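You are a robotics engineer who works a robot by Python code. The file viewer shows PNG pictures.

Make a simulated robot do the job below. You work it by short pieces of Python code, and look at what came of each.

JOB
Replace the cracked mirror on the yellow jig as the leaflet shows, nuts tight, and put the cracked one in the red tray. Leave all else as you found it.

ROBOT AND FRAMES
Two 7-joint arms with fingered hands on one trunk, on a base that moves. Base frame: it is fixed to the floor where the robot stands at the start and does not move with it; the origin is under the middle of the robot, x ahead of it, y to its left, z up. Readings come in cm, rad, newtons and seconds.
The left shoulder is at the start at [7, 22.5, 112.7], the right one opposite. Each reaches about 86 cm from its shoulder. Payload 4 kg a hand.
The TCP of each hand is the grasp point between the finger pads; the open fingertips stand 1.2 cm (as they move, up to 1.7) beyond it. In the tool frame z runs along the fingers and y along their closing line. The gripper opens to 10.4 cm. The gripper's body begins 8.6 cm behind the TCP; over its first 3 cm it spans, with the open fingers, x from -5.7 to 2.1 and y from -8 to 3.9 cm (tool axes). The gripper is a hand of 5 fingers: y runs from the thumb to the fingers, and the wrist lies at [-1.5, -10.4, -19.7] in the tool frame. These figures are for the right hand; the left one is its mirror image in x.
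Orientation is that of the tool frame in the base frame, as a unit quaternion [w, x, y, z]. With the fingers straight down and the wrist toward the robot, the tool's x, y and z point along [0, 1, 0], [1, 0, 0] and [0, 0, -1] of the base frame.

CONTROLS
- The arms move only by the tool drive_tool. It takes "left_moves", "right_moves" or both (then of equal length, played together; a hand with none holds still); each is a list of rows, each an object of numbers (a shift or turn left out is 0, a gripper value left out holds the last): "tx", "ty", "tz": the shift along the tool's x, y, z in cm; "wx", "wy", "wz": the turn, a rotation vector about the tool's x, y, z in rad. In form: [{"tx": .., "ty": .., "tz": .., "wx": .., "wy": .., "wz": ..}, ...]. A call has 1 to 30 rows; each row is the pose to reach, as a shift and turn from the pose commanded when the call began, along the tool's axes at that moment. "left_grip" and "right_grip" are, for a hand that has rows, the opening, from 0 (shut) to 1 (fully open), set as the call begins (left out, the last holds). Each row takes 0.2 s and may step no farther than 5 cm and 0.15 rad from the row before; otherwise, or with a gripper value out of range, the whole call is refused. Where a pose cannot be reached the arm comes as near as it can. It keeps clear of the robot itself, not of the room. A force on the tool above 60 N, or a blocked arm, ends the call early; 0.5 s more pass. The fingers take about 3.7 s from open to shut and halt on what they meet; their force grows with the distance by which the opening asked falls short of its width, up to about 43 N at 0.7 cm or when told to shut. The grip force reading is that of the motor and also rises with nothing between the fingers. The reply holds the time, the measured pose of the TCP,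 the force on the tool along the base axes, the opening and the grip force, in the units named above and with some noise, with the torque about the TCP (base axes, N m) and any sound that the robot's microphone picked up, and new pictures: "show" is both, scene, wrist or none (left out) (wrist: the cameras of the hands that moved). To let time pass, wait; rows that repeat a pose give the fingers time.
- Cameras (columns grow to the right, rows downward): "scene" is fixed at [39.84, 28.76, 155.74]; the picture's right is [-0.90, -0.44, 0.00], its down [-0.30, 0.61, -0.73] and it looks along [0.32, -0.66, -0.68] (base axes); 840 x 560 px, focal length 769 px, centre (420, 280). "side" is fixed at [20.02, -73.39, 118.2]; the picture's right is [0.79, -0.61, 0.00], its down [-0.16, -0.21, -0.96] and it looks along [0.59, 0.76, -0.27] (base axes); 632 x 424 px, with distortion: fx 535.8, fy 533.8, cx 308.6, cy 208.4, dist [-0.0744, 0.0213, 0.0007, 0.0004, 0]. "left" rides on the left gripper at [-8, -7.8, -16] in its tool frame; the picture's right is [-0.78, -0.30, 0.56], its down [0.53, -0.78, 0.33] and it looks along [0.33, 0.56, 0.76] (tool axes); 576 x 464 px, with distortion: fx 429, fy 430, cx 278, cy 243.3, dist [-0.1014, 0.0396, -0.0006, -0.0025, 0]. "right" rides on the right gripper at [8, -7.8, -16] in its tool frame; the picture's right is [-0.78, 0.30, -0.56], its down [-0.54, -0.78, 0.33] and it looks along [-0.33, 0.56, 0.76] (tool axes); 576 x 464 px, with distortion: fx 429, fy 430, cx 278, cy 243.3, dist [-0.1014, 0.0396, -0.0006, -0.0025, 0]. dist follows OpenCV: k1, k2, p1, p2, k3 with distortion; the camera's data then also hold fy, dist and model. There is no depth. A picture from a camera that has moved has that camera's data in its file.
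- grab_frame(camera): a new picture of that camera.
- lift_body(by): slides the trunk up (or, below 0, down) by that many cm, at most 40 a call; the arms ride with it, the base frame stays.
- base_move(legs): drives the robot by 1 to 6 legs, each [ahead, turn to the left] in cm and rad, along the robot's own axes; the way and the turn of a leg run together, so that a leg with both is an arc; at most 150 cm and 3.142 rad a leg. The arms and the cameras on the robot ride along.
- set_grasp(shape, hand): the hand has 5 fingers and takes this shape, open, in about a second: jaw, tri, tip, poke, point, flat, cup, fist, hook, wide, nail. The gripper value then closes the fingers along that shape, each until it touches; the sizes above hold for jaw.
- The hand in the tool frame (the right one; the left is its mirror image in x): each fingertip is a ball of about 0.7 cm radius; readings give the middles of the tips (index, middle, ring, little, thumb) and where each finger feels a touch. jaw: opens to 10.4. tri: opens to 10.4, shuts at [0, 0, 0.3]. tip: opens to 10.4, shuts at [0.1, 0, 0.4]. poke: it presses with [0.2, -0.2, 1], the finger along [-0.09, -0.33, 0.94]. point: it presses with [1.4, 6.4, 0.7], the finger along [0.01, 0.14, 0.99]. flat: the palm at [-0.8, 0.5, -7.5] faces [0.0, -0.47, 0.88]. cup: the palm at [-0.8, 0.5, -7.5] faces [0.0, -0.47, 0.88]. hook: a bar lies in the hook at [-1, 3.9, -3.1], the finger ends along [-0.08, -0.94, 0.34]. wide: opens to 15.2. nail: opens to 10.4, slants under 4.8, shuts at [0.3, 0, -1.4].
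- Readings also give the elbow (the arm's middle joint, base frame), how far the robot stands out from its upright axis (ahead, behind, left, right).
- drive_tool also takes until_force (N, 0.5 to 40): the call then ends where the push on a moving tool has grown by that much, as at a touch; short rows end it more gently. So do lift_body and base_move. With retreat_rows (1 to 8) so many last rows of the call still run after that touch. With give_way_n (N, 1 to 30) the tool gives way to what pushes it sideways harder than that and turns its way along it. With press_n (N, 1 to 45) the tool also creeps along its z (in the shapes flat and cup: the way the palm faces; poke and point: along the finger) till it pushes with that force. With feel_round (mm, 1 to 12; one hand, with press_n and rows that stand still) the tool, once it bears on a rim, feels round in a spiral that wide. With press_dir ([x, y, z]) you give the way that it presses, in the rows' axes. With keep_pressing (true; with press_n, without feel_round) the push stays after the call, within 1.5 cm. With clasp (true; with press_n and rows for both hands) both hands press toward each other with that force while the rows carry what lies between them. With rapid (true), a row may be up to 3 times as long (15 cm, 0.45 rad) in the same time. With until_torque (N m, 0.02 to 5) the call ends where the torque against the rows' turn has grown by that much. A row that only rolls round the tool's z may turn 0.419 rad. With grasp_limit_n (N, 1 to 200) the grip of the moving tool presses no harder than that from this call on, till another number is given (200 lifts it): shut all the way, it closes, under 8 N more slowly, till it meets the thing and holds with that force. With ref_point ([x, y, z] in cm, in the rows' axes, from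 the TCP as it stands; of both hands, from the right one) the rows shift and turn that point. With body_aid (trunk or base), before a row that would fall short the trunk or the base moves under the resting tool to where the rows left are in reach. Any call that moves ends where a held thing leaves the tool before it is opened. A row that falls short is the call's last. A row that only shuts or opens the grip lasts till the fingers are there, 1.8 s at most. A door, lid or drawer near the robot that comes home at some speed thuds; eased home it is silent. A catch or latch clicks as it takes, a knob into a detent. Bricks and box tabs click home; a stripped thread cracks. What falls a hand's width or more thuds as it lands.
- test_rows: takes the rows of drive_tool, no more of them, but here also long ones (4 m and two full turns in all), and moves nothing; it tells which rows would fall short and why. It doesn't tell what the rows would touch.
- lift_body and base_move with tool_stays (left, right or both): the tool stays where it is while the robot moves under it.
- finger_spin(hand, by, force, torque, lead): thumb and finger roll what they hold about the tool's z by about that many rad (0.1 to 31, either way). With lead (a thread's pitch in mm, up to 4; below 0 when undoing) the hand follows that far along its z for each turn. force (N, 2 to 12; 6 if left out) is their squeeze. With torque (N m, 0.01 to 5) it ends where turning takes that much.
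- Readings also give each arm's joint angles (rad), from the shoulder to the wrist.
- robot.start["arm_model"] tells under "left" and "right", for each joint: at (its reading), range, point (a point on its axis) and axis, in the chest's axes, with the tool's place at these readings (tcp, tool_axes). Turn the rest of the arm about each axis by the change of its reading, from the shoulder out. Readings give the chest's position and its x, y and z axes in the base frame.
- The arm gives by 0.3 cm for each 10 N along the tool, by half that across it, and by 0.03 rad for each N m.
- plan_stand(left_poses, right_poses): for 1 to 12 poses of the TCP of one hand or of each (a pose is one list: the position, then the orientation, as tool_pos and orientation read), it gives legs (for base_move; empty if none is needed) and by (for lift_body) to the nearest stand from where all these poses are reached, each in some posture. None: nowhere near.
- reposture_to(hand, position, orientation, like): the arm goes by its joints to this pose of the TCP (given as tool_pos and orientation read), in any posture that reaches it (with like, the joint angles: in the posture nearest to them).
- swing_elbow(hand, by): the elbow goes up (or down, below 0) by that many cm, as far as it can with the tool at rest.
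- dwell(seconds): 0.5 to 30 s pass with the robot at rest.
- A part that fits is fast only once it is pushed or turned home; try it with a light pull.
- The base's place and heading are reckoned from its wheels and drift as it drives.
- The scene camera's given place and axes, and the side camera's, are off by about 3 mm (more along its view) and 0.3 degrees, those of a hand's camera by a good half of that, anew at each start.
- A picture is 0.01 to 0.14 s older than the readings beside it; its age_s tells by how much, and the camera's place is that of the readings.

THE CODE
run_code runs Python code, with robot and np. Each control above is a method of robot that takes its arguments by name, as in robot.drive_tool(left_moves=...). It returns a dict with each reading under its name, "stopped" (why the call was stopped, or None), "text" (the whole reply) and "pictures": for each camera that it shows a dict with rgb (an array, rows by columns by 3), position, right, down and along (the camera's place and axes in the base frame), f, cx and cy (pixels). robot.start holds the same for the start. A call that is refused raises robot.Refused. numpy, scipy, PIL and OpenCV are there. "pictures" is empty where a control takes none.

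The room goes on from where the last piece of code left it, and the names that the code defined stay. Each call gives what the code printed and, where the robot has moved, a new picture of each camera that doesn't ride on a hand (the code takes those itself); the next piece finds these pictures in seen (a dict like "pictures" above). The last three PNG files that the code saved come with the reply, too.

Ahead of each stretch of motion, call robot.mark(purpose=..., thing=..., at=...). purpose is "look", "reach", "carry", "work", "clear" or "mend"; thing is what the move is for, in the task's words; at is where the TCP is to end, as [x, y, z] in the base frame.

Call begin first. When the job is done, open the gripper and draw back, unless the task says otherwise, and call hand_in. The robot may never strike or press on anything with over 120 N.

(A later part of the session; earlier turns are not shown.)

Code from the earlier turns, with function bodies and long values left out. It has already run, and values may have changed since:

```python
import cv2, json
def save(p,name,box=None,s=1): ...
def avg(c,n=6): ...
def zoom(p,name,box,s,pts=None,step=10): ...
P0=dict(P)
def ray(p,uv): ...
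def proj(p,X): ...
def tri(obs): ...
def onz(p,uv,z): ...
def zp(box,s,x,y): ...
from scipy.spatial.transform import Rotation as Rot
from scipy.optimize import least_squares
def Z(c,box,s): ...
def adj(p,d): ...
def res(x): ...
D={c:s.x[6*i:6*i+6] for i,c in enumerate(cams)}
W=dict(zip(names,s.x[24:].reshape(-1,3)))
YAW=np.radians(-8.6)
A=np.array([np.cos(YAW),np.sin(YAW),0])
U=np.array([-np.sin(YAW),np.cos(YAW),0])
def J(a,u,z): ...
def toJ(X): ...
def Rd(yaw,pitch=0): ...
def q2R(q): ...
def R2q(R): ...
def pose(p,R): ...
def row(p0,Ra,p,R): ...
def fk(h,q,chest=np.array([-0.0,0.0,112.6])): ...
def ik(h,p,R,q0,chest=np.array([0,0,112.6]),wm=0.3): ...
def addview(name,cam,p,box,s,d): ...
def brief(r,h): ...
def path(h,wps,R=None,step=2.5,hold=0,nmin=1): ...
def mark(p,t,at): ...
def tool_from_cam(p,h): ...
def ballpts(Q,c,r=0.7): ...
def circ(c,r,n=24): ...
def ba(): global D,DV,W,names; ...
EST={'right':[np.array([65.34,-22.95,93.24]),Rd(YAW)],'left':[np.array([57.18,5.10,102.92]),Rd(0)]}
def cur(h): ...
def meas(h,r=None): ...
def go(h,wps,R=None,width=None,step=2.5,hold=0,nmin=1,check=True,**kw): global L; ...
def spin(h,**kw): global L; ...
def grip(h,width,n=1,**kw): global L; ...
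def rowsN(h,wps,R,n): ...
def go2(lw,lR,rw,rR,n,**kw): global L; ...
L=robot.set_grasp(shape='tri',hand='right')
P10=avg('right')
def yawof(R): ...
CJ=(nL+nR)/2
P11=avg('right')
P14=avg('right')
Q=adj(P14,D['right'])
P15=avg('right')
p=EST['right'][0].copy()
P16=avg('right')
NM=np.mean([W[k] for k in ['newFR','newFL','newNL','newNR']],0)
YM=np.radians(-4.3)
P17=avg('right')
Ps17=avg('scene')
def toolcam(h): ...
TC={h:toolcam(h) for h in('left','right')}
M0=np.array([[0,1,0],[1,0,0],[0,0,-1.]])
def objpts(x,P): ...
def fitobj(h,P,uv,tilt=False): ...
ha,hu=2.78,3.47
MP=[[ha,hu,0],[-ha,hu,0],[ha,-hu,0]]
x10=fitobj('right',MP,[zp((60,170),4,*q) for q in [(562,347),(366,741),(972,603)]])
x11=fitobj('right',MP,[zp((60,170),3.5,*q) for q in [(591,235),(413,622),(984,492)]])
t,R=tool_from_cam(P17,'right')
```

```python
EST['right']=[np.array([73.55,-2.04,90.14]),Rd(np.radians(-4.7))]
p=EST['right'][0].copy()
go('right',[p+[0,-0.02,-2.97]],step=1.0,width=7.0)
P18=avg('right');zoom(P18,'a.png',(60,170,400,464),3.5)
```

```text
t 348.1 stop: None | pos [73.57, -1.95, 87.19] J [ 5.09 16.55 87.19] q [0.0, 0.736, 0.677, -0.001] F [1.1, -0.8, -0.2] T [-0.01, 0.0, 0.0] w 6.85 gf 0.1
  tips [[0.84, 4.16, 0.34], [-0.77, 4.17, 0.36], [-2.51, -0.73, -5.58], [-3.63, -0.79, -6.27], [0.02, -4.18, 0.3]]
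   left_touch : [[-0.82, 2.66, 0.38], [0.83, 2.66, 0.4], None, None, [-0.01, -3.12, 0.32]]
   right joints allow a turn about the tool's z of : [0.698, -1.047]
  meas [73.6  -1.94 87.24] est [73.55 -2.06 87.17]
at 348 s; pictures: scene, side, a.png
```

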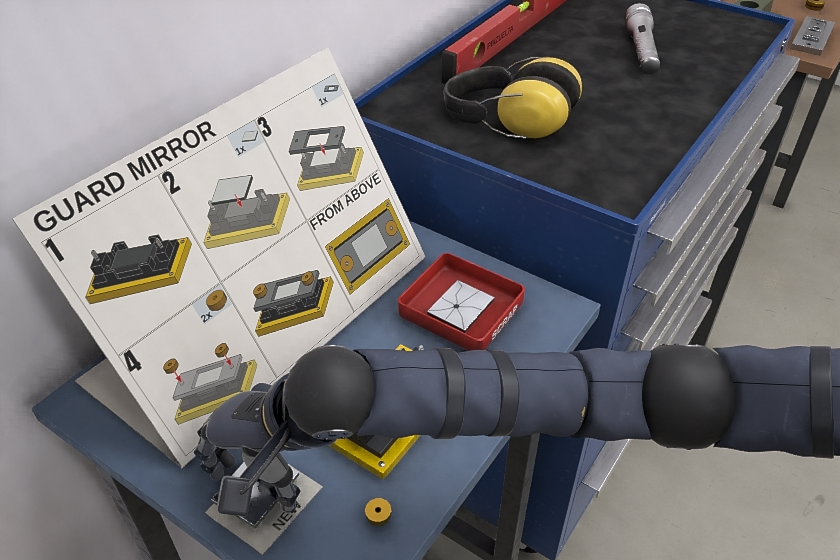

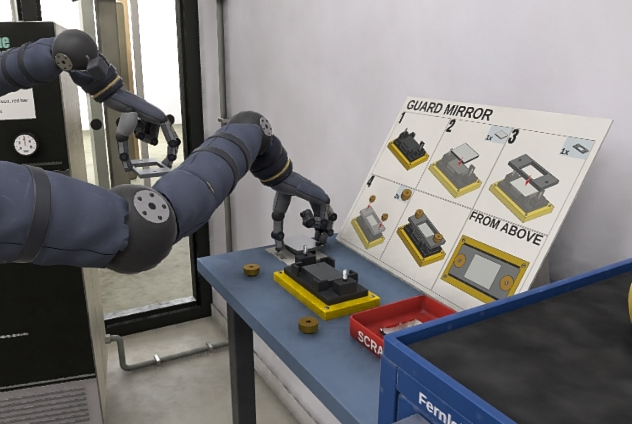

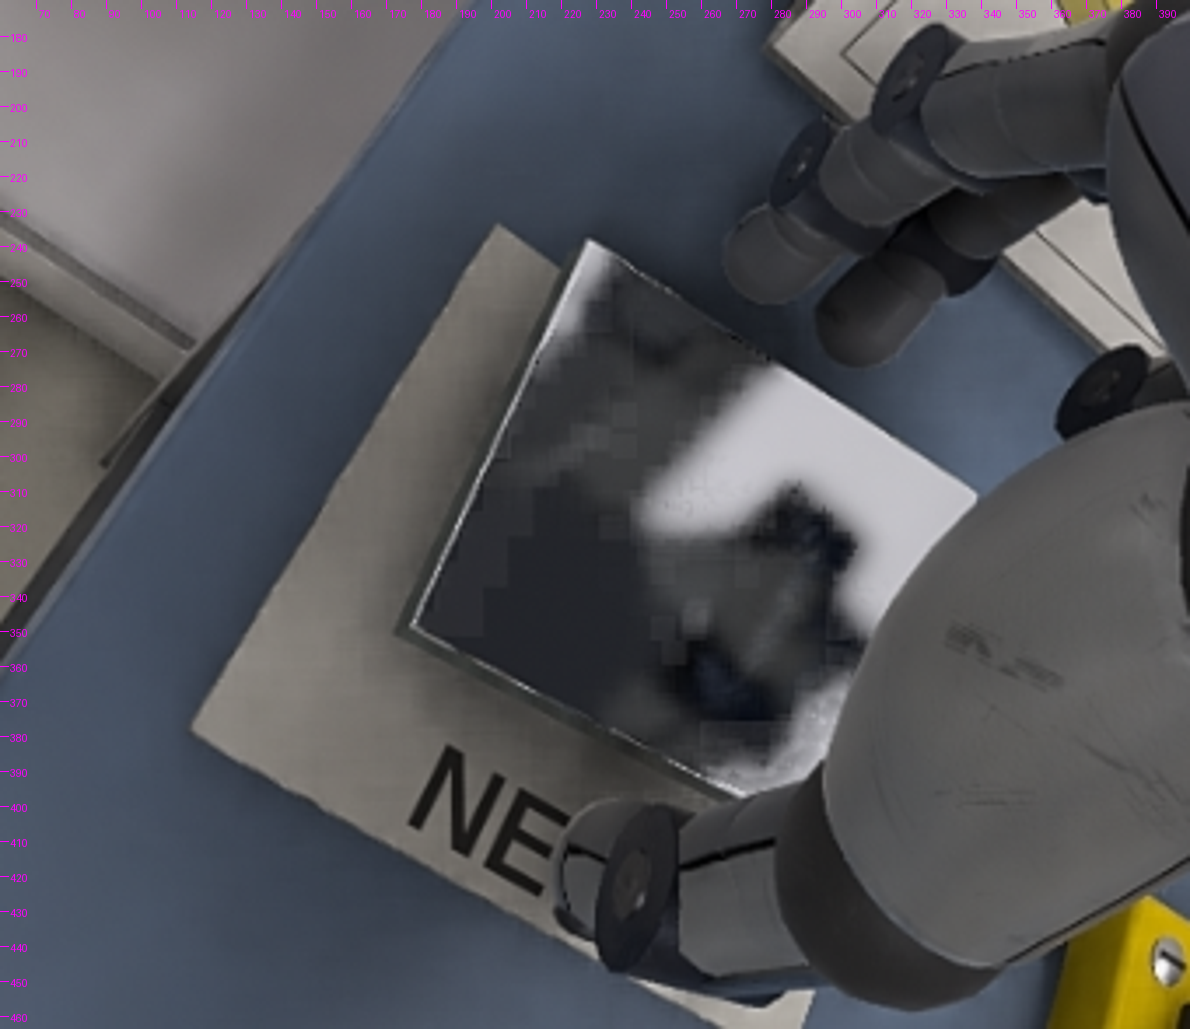

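```python
grip('right',4.6,n=1,grasp_limit_n=6)
assert all(L['right_touch'][i] is not None for i in (0,1,4))
p=EST['right'][0].copy()
tgt=CJ+0.12*A
mark('carry','new mirror',[tgt[0],tgt[1],89.17])
go('right',[p+[0,0,3],J(4,13,93),J(1.6,5.5,94),J(0.2,0.5,92.8),[tgt[0],tgt[1],90.1]],Rd(YAW),step=1.7)
P19=avg('right');zoom(P19,'a.png',(60,170,400,464),4)
Ps19=avg('scene');zoom(Ps19,'b.png',(310,320,470,480),7)
Pd19=avg('side');zoom(Pd19,'c.png',(265,225,395,325),10)
```

```text
t 349.4 stop: None | pos [73.57, -1.95, 87.17] J [ 5.09 16.55 87.17] q [0.0, 0.736, 0.677, -0.001] F [0.9, 0.1, 0.1] T [-0.04, -0.02, -0.01] w 5.18 gf 5.8
  tips [[0.78, 3.33, 0.43], [-0.98, 3.25, 0.42], [-2.43, -0.7, -6.1], [-3.58, -0.73, -6.64], [0.05, -3.39, 0.29]]
   left_mean force : [-0.11, 0.06, -0.97]
   left_touch : [[-0.88, 2.66, 0.4], [0.74, 2.67, 0.36], None, None, [-0.04, -3.12, 0.31]]
   right_mean force : [0.08, -0.06, 0.05]
   right_touch : [[0.86, 2.79, 0.33], [-0.88, 2.71, 0.34], None, None, [0.01, -2.9, 0.39]]
   right joints allow a turn about the tool's z of : [0.698, -1.047]
t 353.6 stop: None | pos [66.19, -17.68, 90.12] J [ 0.15 -0.11 90.12] q [0.001, 0.756, 0.654, 0.0] F [-0.7, -0.1, -0.2] T [-0.03, -0.01, 0.01] w 5.11 gf 5.6
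  tips [[0.88, 3.16, 0.4], [-0.85, 3.24, 0.4], [-2.52, -0.52, -6.53], [-3.73, -0.59, -7.15], [-0.12, -3.41, 0.33]]
   left_touch : [[-0.79, 2.73, 0.42], [0.89, 2.64, 0.47], None, None, [0.1, -3.11, 0.29]]
   right_touch : [[0.92, 2.66, 0.31], [-0.8, 2.8, 0.47], None, None, [-0.11, -2.91, 0.33]]
   right joints allow a turn about the tool's z of : [0.873, -1.92]
  meas [ 66.12 -17.64  90.08] est [ 66.14 -17.6   90.1 ]
at 354 s; pictures: scene, side, a.png, b.png, c.png
```

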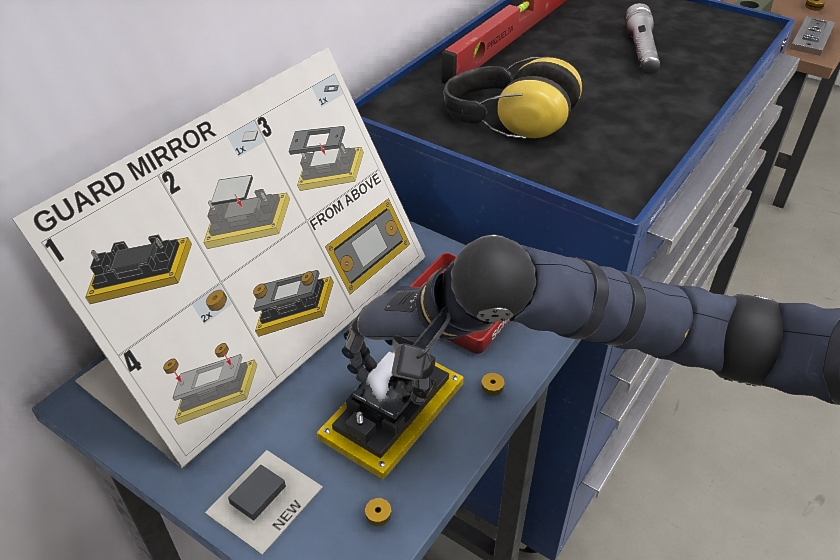

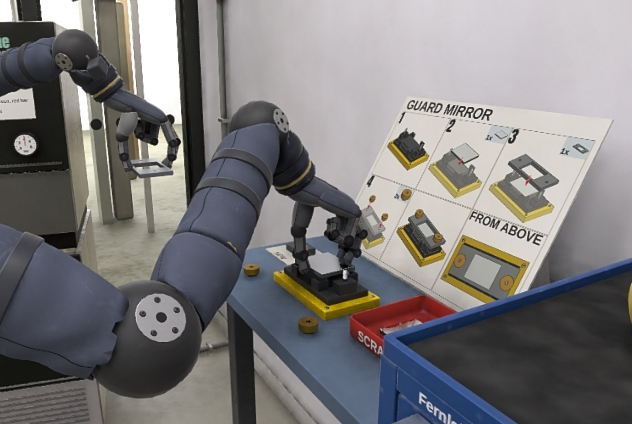

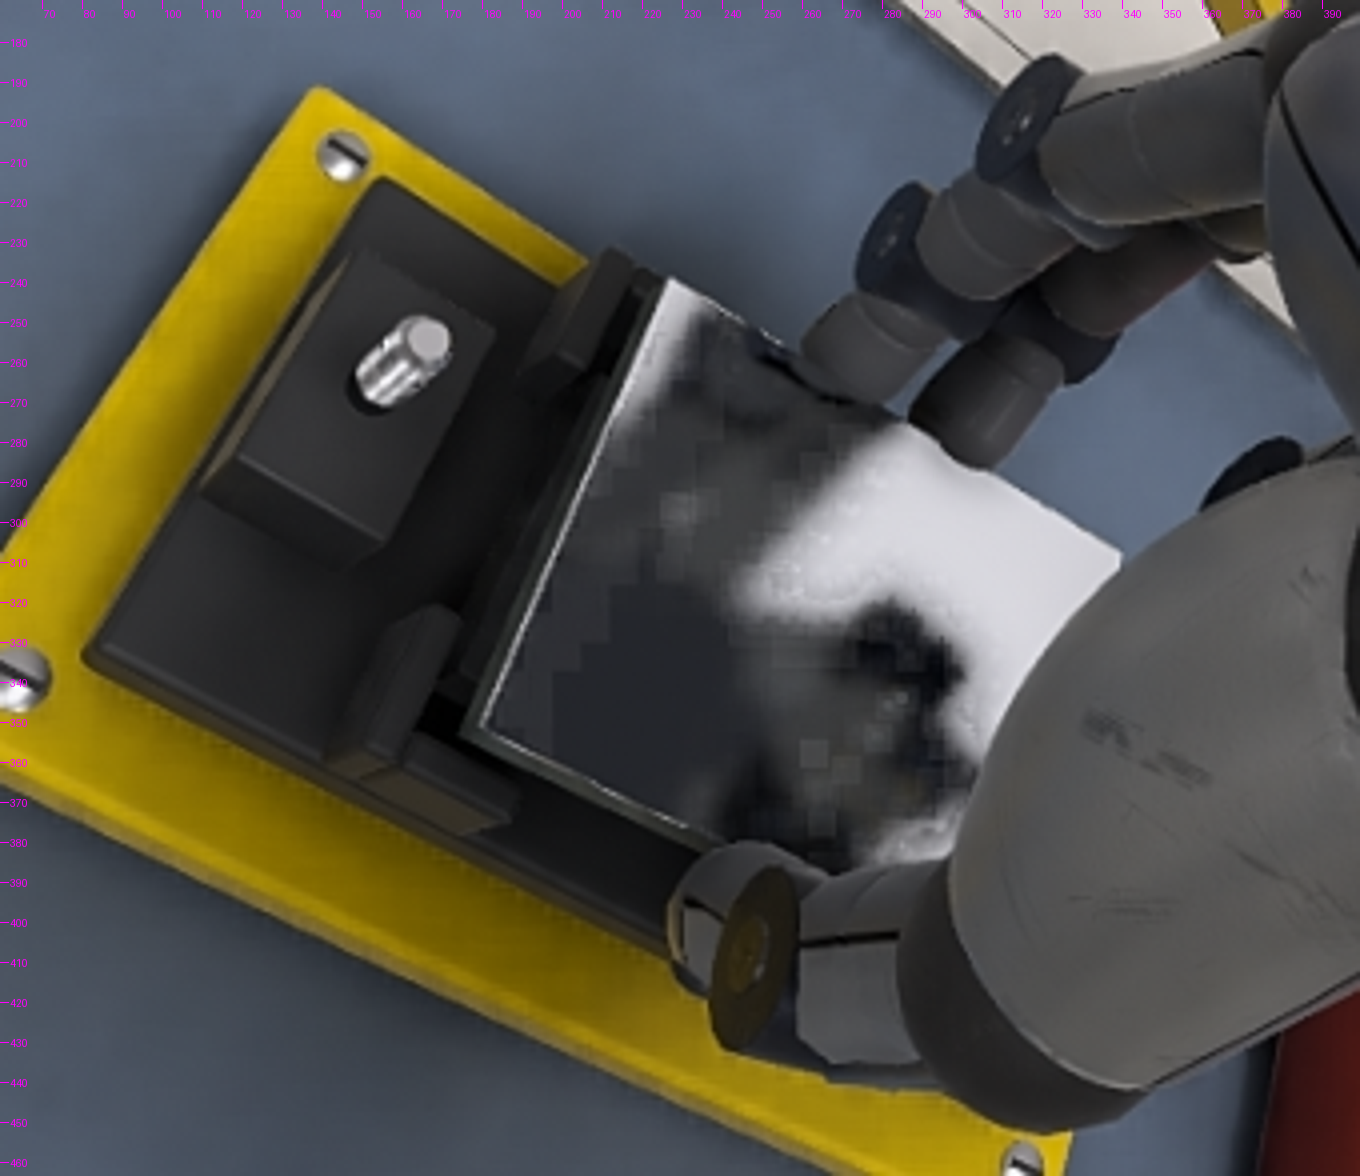

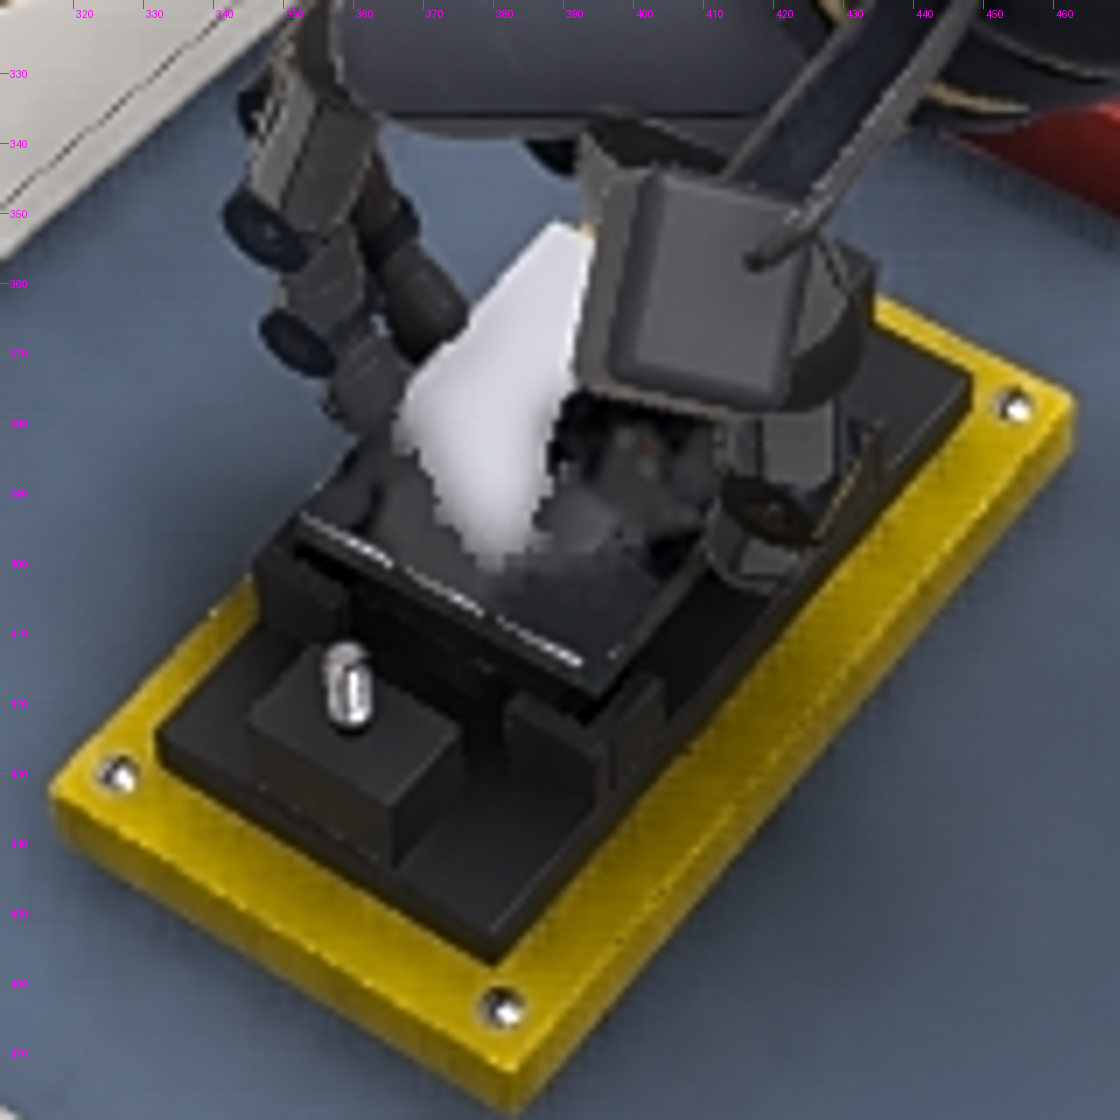

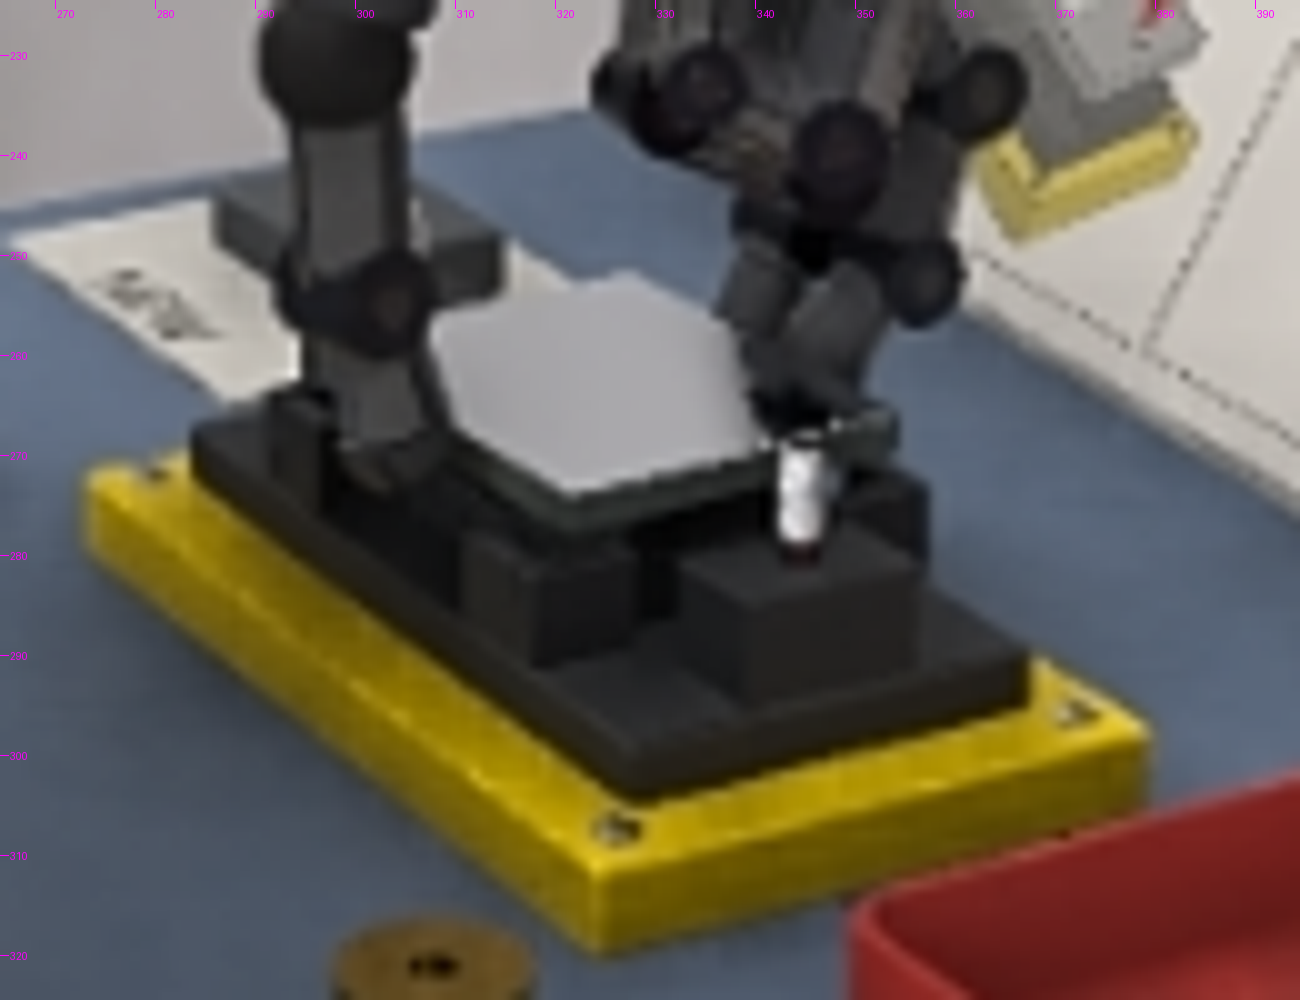

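```python
def match(pa,pb,uva,uvb,r=8,srch=4,up=8):
    ga=cv2.cvtColor(pa['rgb'],cv2.COLOR_RGB2BGR).astype(np.float32);gb=cv2.cvtColor(pb['rgb'],cv2.COLOR_RGB2BGR).astype(np.float32)
    def patch(g,uv,rr):
        n=2*rr*up+1;M=np.array([[1/up,0,uv[0]-rr],[0,1/up,uv[1]-rr]])
        return cv2.warpAffine(g,M,(n,n),flags=cv2.INTER_CUBIC|cv2.WARP_INVERSE_MAP,borderMode=cv2.BORDER_REPLICATE)
    m=cv2.matchTemplate(patch(gb,uvb,r+srch),patch(ga,uva,r),cv2.TM_CCOEFF_NORMED)
    _,mx,_,loc=cv2.minMaxLoc(m)
    return np.array(uvb)+np.array(loc)/up-srch,mx
def toobj(h,x,uv,z):
    o,v=ray(TC[h],uv);Rm=Rot.from_rotvec([0,0,x[3]]).as_matrix()
    o=Rm.T@(M0.T@o-x[:3]);v=Rm.T@(M0.T@v)
    return o+v*(z-o[2])/v[2]
f11=[zp((60,170),3.5,*q) for q in [(324,113),(36,587),(939,1015),(411,272),(239,383),(301,51),(95,566)]]
fz=[-2.57,-2.57,-2.57,1.65,0.0,-2.62,-2.6]
FJ=np.array([toobj('right',x11,uv,z) for uv,z in zip(f11,fz)]);print(FJ)
def seatpose(p,x0):
    g=proj(TC['right'],objpts(x0,FJ));uv=[]
    for i,(a,b) in enumerate(zip(f11,g)):
        m,c=match(P11,p,a,b,r=4 if i==2 else 8);uv.append(m)
    return fitobj('right',FJ,uv)
print('P10 check');seatpose(P10,x10)
print('seat');xs=seatpose(P19,np.array([-0.12,0,-1.0,0]))
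m19=[zp((60,170),4,*q) for q in [(668,278),(477,729),(1122,554)]]
print('mirror');xm=fitobj('right',MP,m19);xm6=fitobj('right',MP,m19,True)
Qd=adj(Pd19,D['side']);Qs=adj(Ps19,D['scene']);Qr=adj(P19,D['right'])
print(toJ(tri([(Qr,m19[2]),(Qs,zp((310,320),7,556,222)),(Qd,zp((265,225),10,900,417))])[0]))
print(toJ(tri([(Qr,m19[0]),(Qs,zp((310,320),7,291,506)),(Qd,zp((265,225),10,630,270))])[0]))
print(toJ(tri([(Qr,m19[1]),(Qs,zp((310,320),7,594,669))])[0]))
def bright(p,g=0.55):
    q=dict(p);q['rgb']=(255*(p['rgb']/255.)**g).astype(np.uint8);return q
zoom(bright(P19),'a.png',(135,220,260,385),7,pts=proj(TC['right'],objpts(xs,np.array(MP)+[0,0,-0.1])))
zoom(bright(P11),'b.png',(135,220,260,385),7)
```

```text
[[ 3.662  6.988 -2.57 ]
 [-3.703  6.94  -2.57 ]
 [-3.56  -6.922 -2.57 ]
 [ 0.027  5.584  1.65 ]
 [-1.368  6.382  0.   ]
 [ 4.337  7.704 -2.62 ]
 [-3.183  6.492 -2.6  ]]
P10 check
a,u,z [-0.04   0.019 -3.166] yaw,rolla,rollu [-0.46] res 0.83
seat
a,u,z [-0.174  0.074 -0.906] yaw,rolla,rollu [-0.46] res 0.43
mirror
a,u,z [-0.128 -0.069 -0.079] yaw,rolla,rollu [1.72] res 0.56
a,u,z [-0.099 -0.09  -0.119] yaw,rolla,rollu [ 1.6  -0.98  0.28] res 0.0
[ 2.91 -3.6  89.92]
[ 2.68  3.41 89.92]
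[-3.07  3.4  90.36]
at 354 s; pictures: a.png, b.png
```

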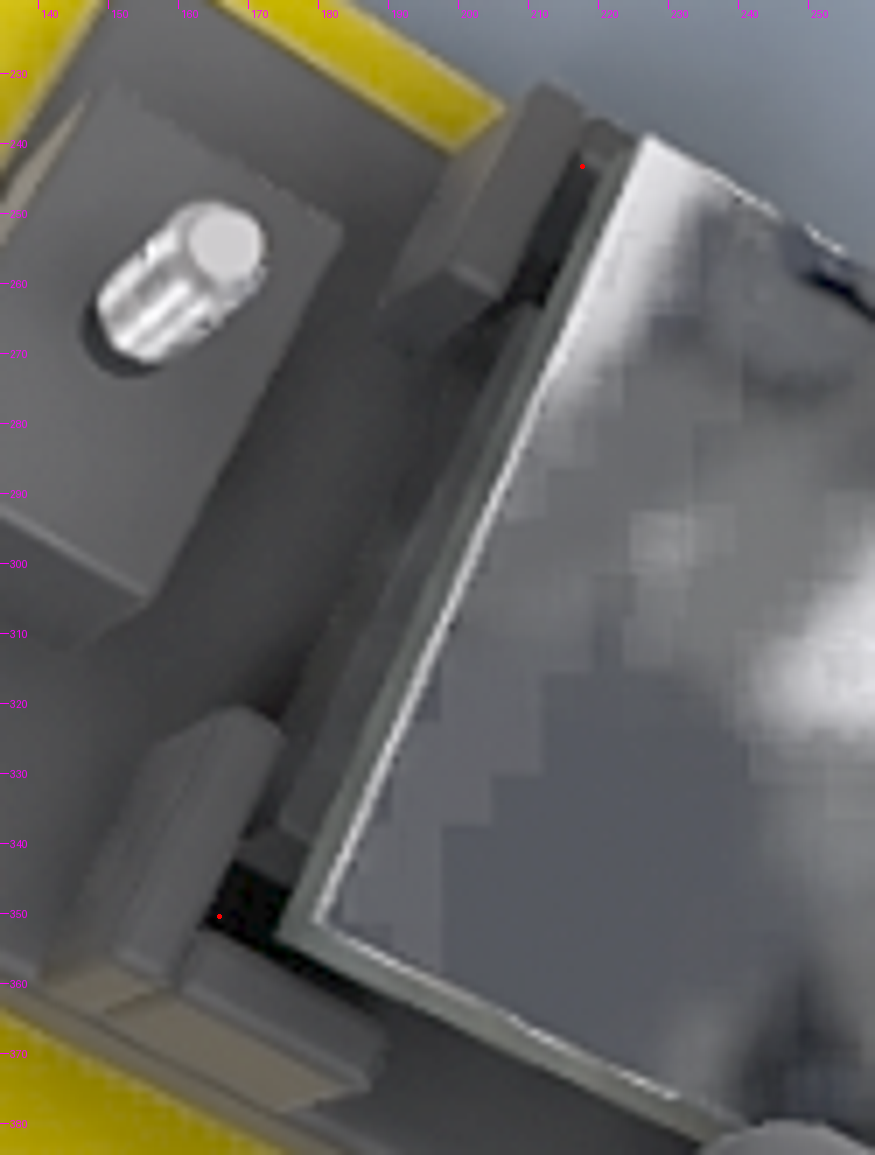

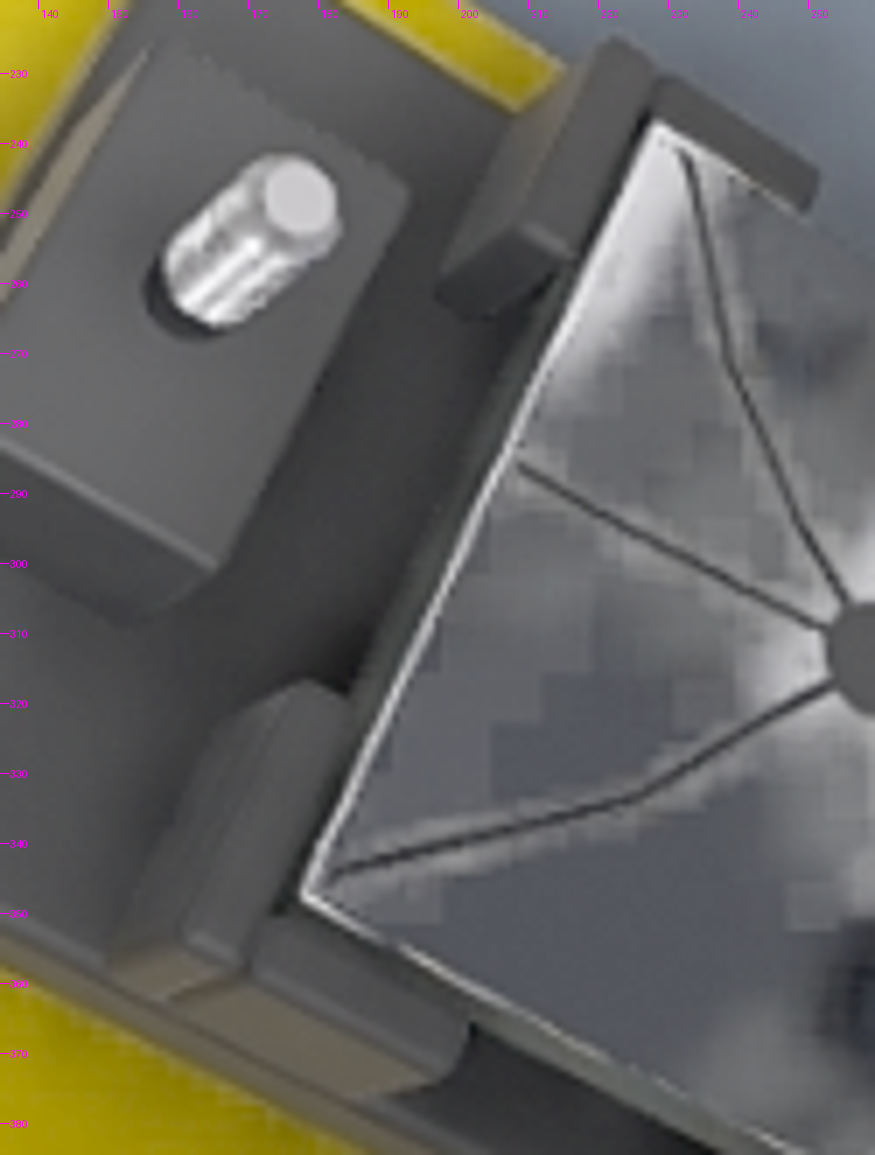

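```python
def nudge(h,da,du,dz,dyaw=0,**kw):
    p,R=cur(h)
    return go(h,[p+R[:,1]*da+R[:,0]*du+[0,0,dz]],Rot.from_euler('z',np.radians(dyaw)).as_matrix()@R,**kw)
nudge('right',-0.05,0.14,-0.2,-2.1,nmin=2)
P20=avg('right');zoom(bright(P20,.7),'a.png',(150,220,360,385),6)
xs=seatpose(P20,np.array([-0.12,-0.07,-0.7,np.radians(1.6)]))
```

```text
t 354.4 stop: None | pos [66.11, -17.53, 89.88] J [ 0.05  0.03 89.88] q [0.001, 0.768, 0.64, 0.0] F [-0.2, 1.1, 0.1] T [0.03, 0.01, 0.03] w 5.14 gf 6.2
  tips [[0.88, 3.16, 0.4], [-0.85, 3.24, 0.4], [-2.52, -0.52, -6.53], [-3.73, -0.59, -7.15], [0.0, -3.46, 0.28]]
   left_touch : [[-0.75, 2.75, 0.33], [0.84, 2.66, 0.42], None, None, [-0.01, -3.05, 0.29]]
   right_touch : [[0.87, 2.65, 0.31], [-0.82, 2.73, 0.43], None, None, [-0.02, -2.99, 0.29]]
   right joints allow a turn about the tool's z of : [0.873, -2.094]
  meas [ 66.02 -17.53  89.92] est [ 66.11 -17.45  89.9 ]
a,u,z [-0.132 -0.107 -0.762] yaw,rolla,rollu [1.57] res 0.21
at 354 s; pictures: scene, side, a.png
```

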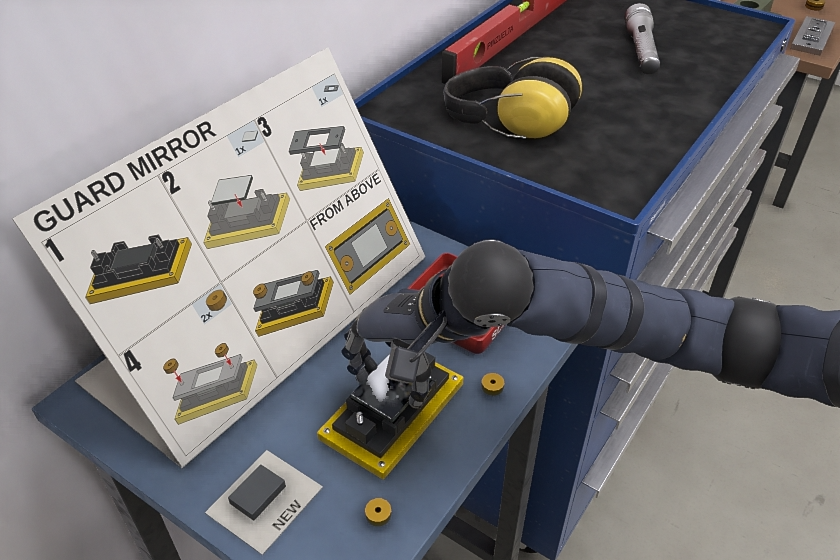

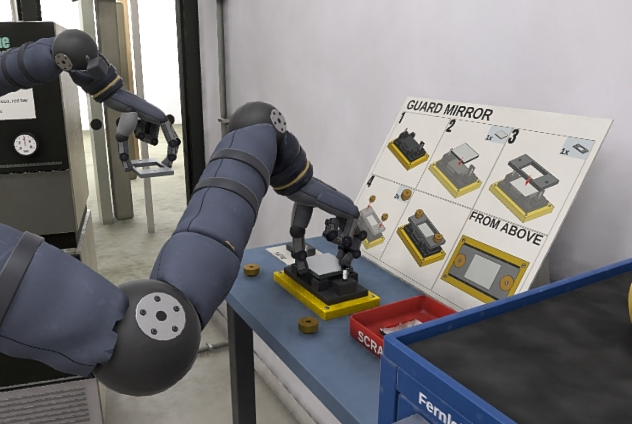

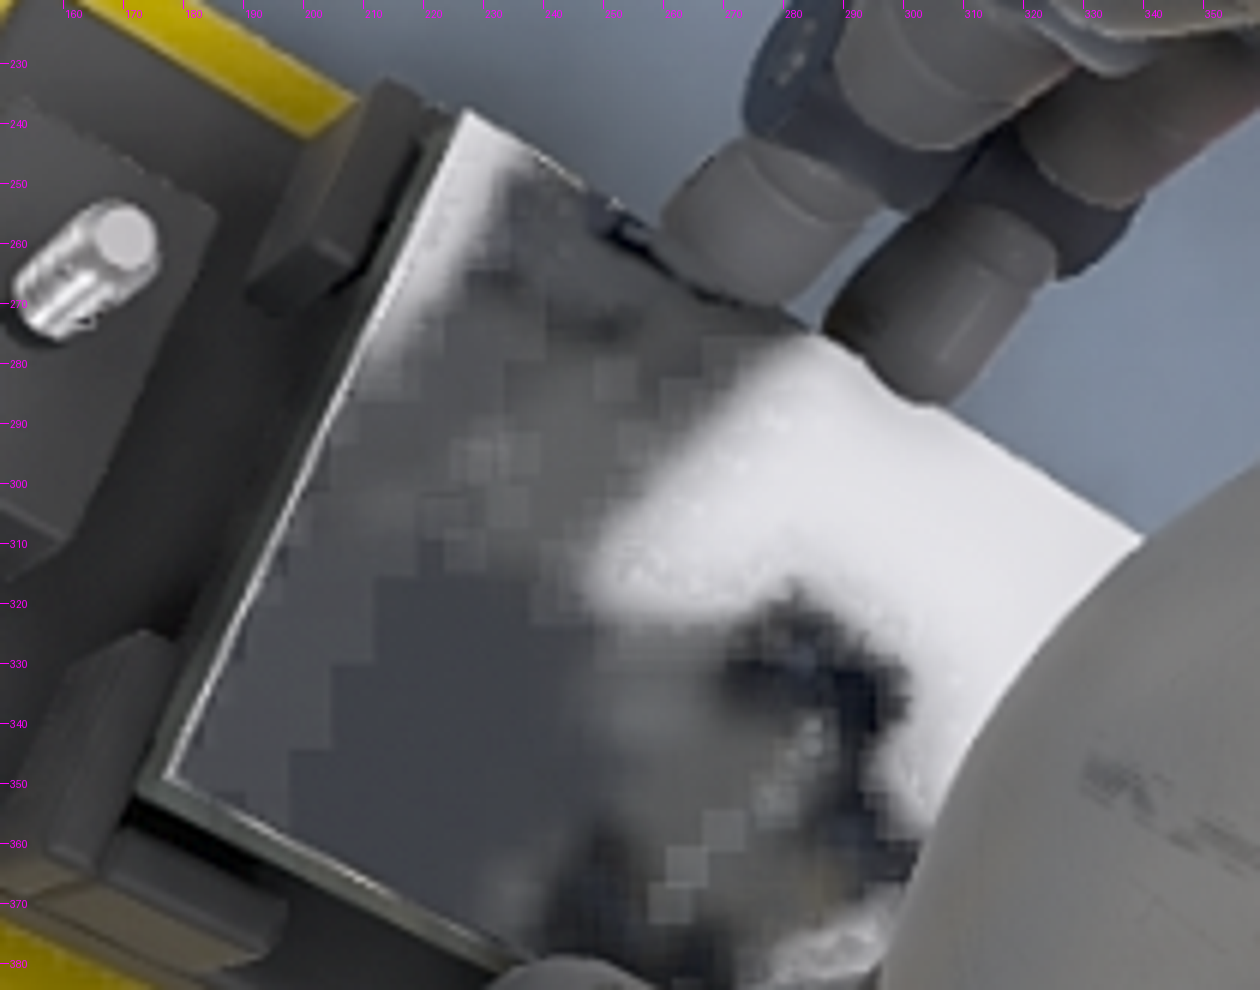

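```python
m20=[zp((150,220),6,*q) for q in [(465,109),(162,778),(1146,540)]]
xm=fitobj('right',MP,m20);xm6=fitobj('right',MP,m20,True)
Pd20=avg('side');Ps20=avg('scene')
Qd=adj(Pd20,D['side']);Qs=adj(Ps20,D['scene'])
cs=[np.r_[CJ[:2],89.13+0.7]+sa*ha*A+su*hu*U for sa in(1,-1) for su in (1,-1)]
zoom(bright(Pd20,.6),'a.png',(285,240,365,300),15,pts=proj(Qd,cs))
zoom(bright(Ps20,.6),'b.png',(335,340,445,440),10,pts=proj(Qs,cs))
```

```text
a,u,z [-0.188  0.022  0.026] yaw,rolla,rollu [0.48] res 0.7
a,u,z [-0.154 -0.001 -0.017] yaw,rolla,rollu [ 0.33 -1.21  0.41] res 0.0
at 354 s; pictures: a.png, b.png
```

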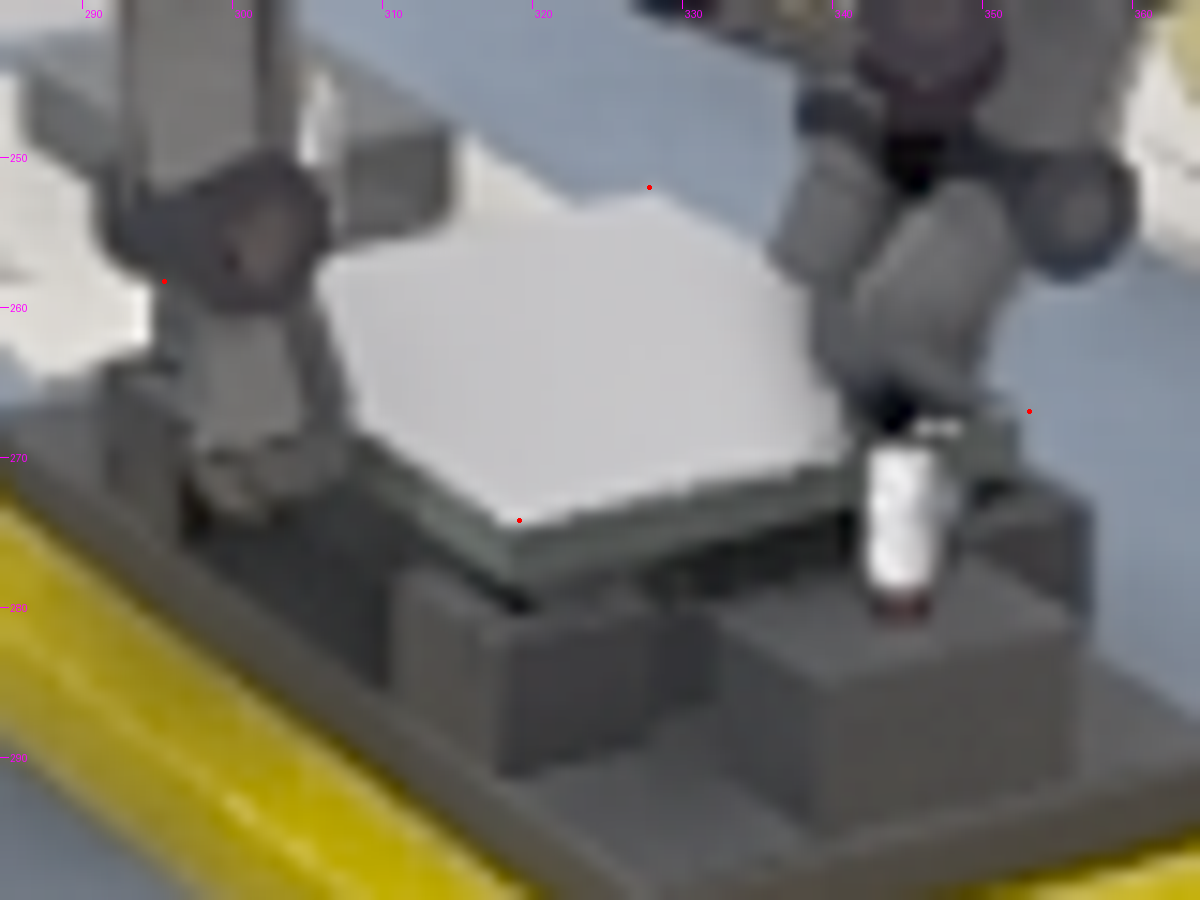

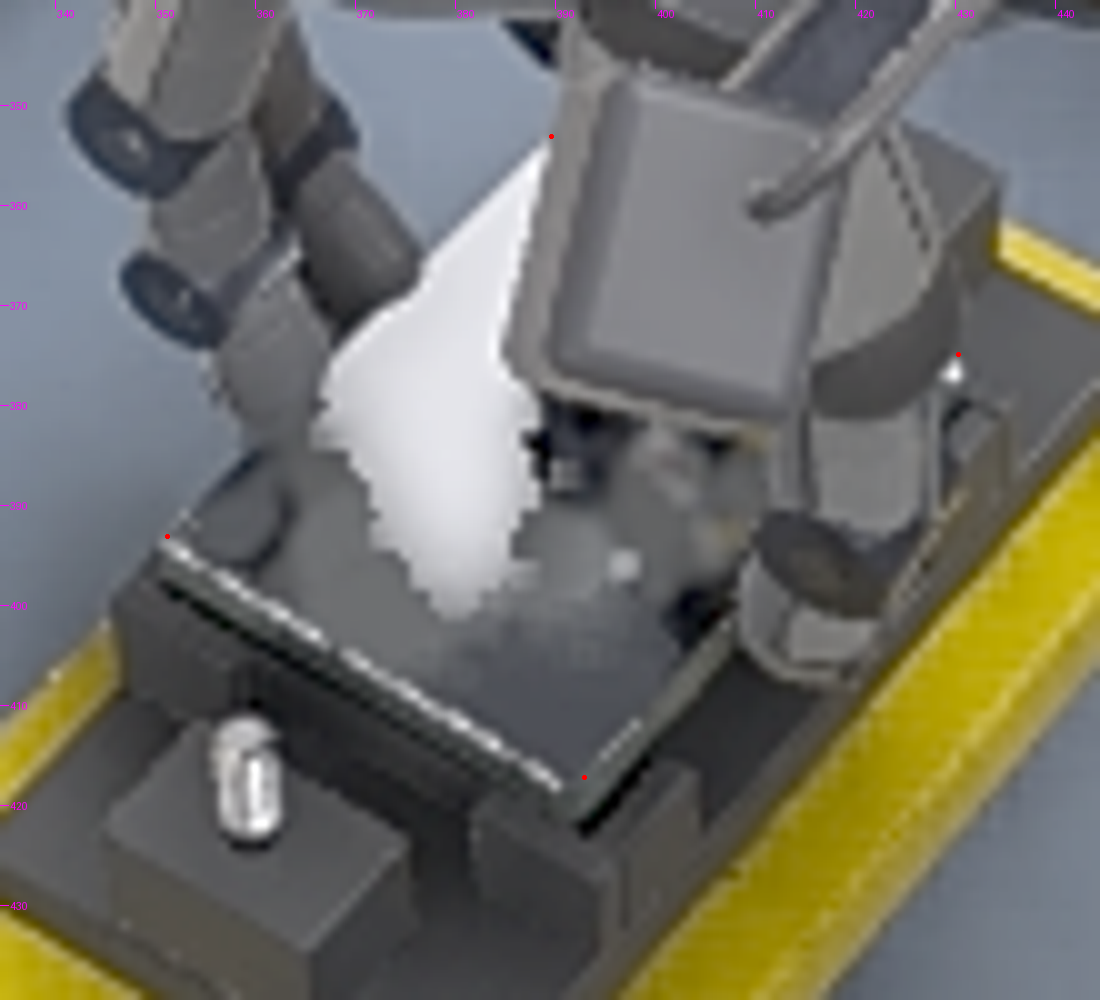

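```python
p,R=cur('right');d=R[:,1]*0.03+R[:,0]*(-0.11);R2=Rot.from_euler('z',np.radians(1.1)).as_matrix()@R
rows=[row(p,R,p+d+[0,0,-z],R2) for z in (0.08,0.16,0.28,0.4,0.52,0.64,0.76,0.88,1.0)]
L=robot.drive_tool(right_moves=rows,until_force=2.0);brief(L,'right')
EST['right']=[meas('right'),R2];print(EST['right'][0])
P21=avg('right');zoom(bright(P21,.7),'a.png',(150,220,360,385),6)
xs=seatpose(P21,np.array([-0.16,0,89.13-EST['right'][0][2],np.radians(0.4)]))
Pd21=avg('side');Ps21=avg('scene')
cs=[np.r_[CJ[:2],89.13]+sa*ha*A+su*hu*U for sa in(1,-1) for su in (1,-1)]
zoom(bright(Pd21,.6),'b.png',(285,240,365,300),15,pts=proj(Qd,cs))
zoom(bright(Ps21,.6),'c.png',(335,340,445,440),10,pts=proj(Qs,cs))
```

```text
t 356.8 stop: stopped in row 9 (right hand): the force on the tool changed by as much as was asked; the commanded pose now lies on the row's line, as far along as the tool got | pos [66.2, -17.56, 89.22] J [ 0.14  0.01 89.22] q [0.0, 0.762, 0.647, -0.002] F [-0.3, 0.1, -0.1] T [0.02, 0.02, 0.02] w 5.15 gf 6.4
  tips [[0.88, 3.16, 0.4], [-0.87, 3.2, 0.41], [-2.52, -0.52, -6.53], [-3.73, -0.59, -7.15], [-0.08, -3.5, 0.3]]
   left_touch : [[-0.76, 2.63, 0.43], [0.81, 2.7, 0.36], None, None, [0.02, -3.08, 0.24]]
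   right_touch : [[0.91, 2.76, 0.43], [-0.88, 2.69, 0.46], None, None, [-0.05, -2.88, 0.25]]
   right joints allow a turn about the tool's z of : [1.745, -1.92]
   stopped in row 9 (right hand) : the force on the tool changed by as much as was asked; the commanded pose now lies on the row's line, as far along as the tool got
[ 66.162 -17.534  89.28 ]
a,u,z [-0.165 -0.064 -0.091] yaw,rolla,rollu [0.54] res 0.2
at 357 s; pictures: scene, side, a.png, b.png, c.png
```

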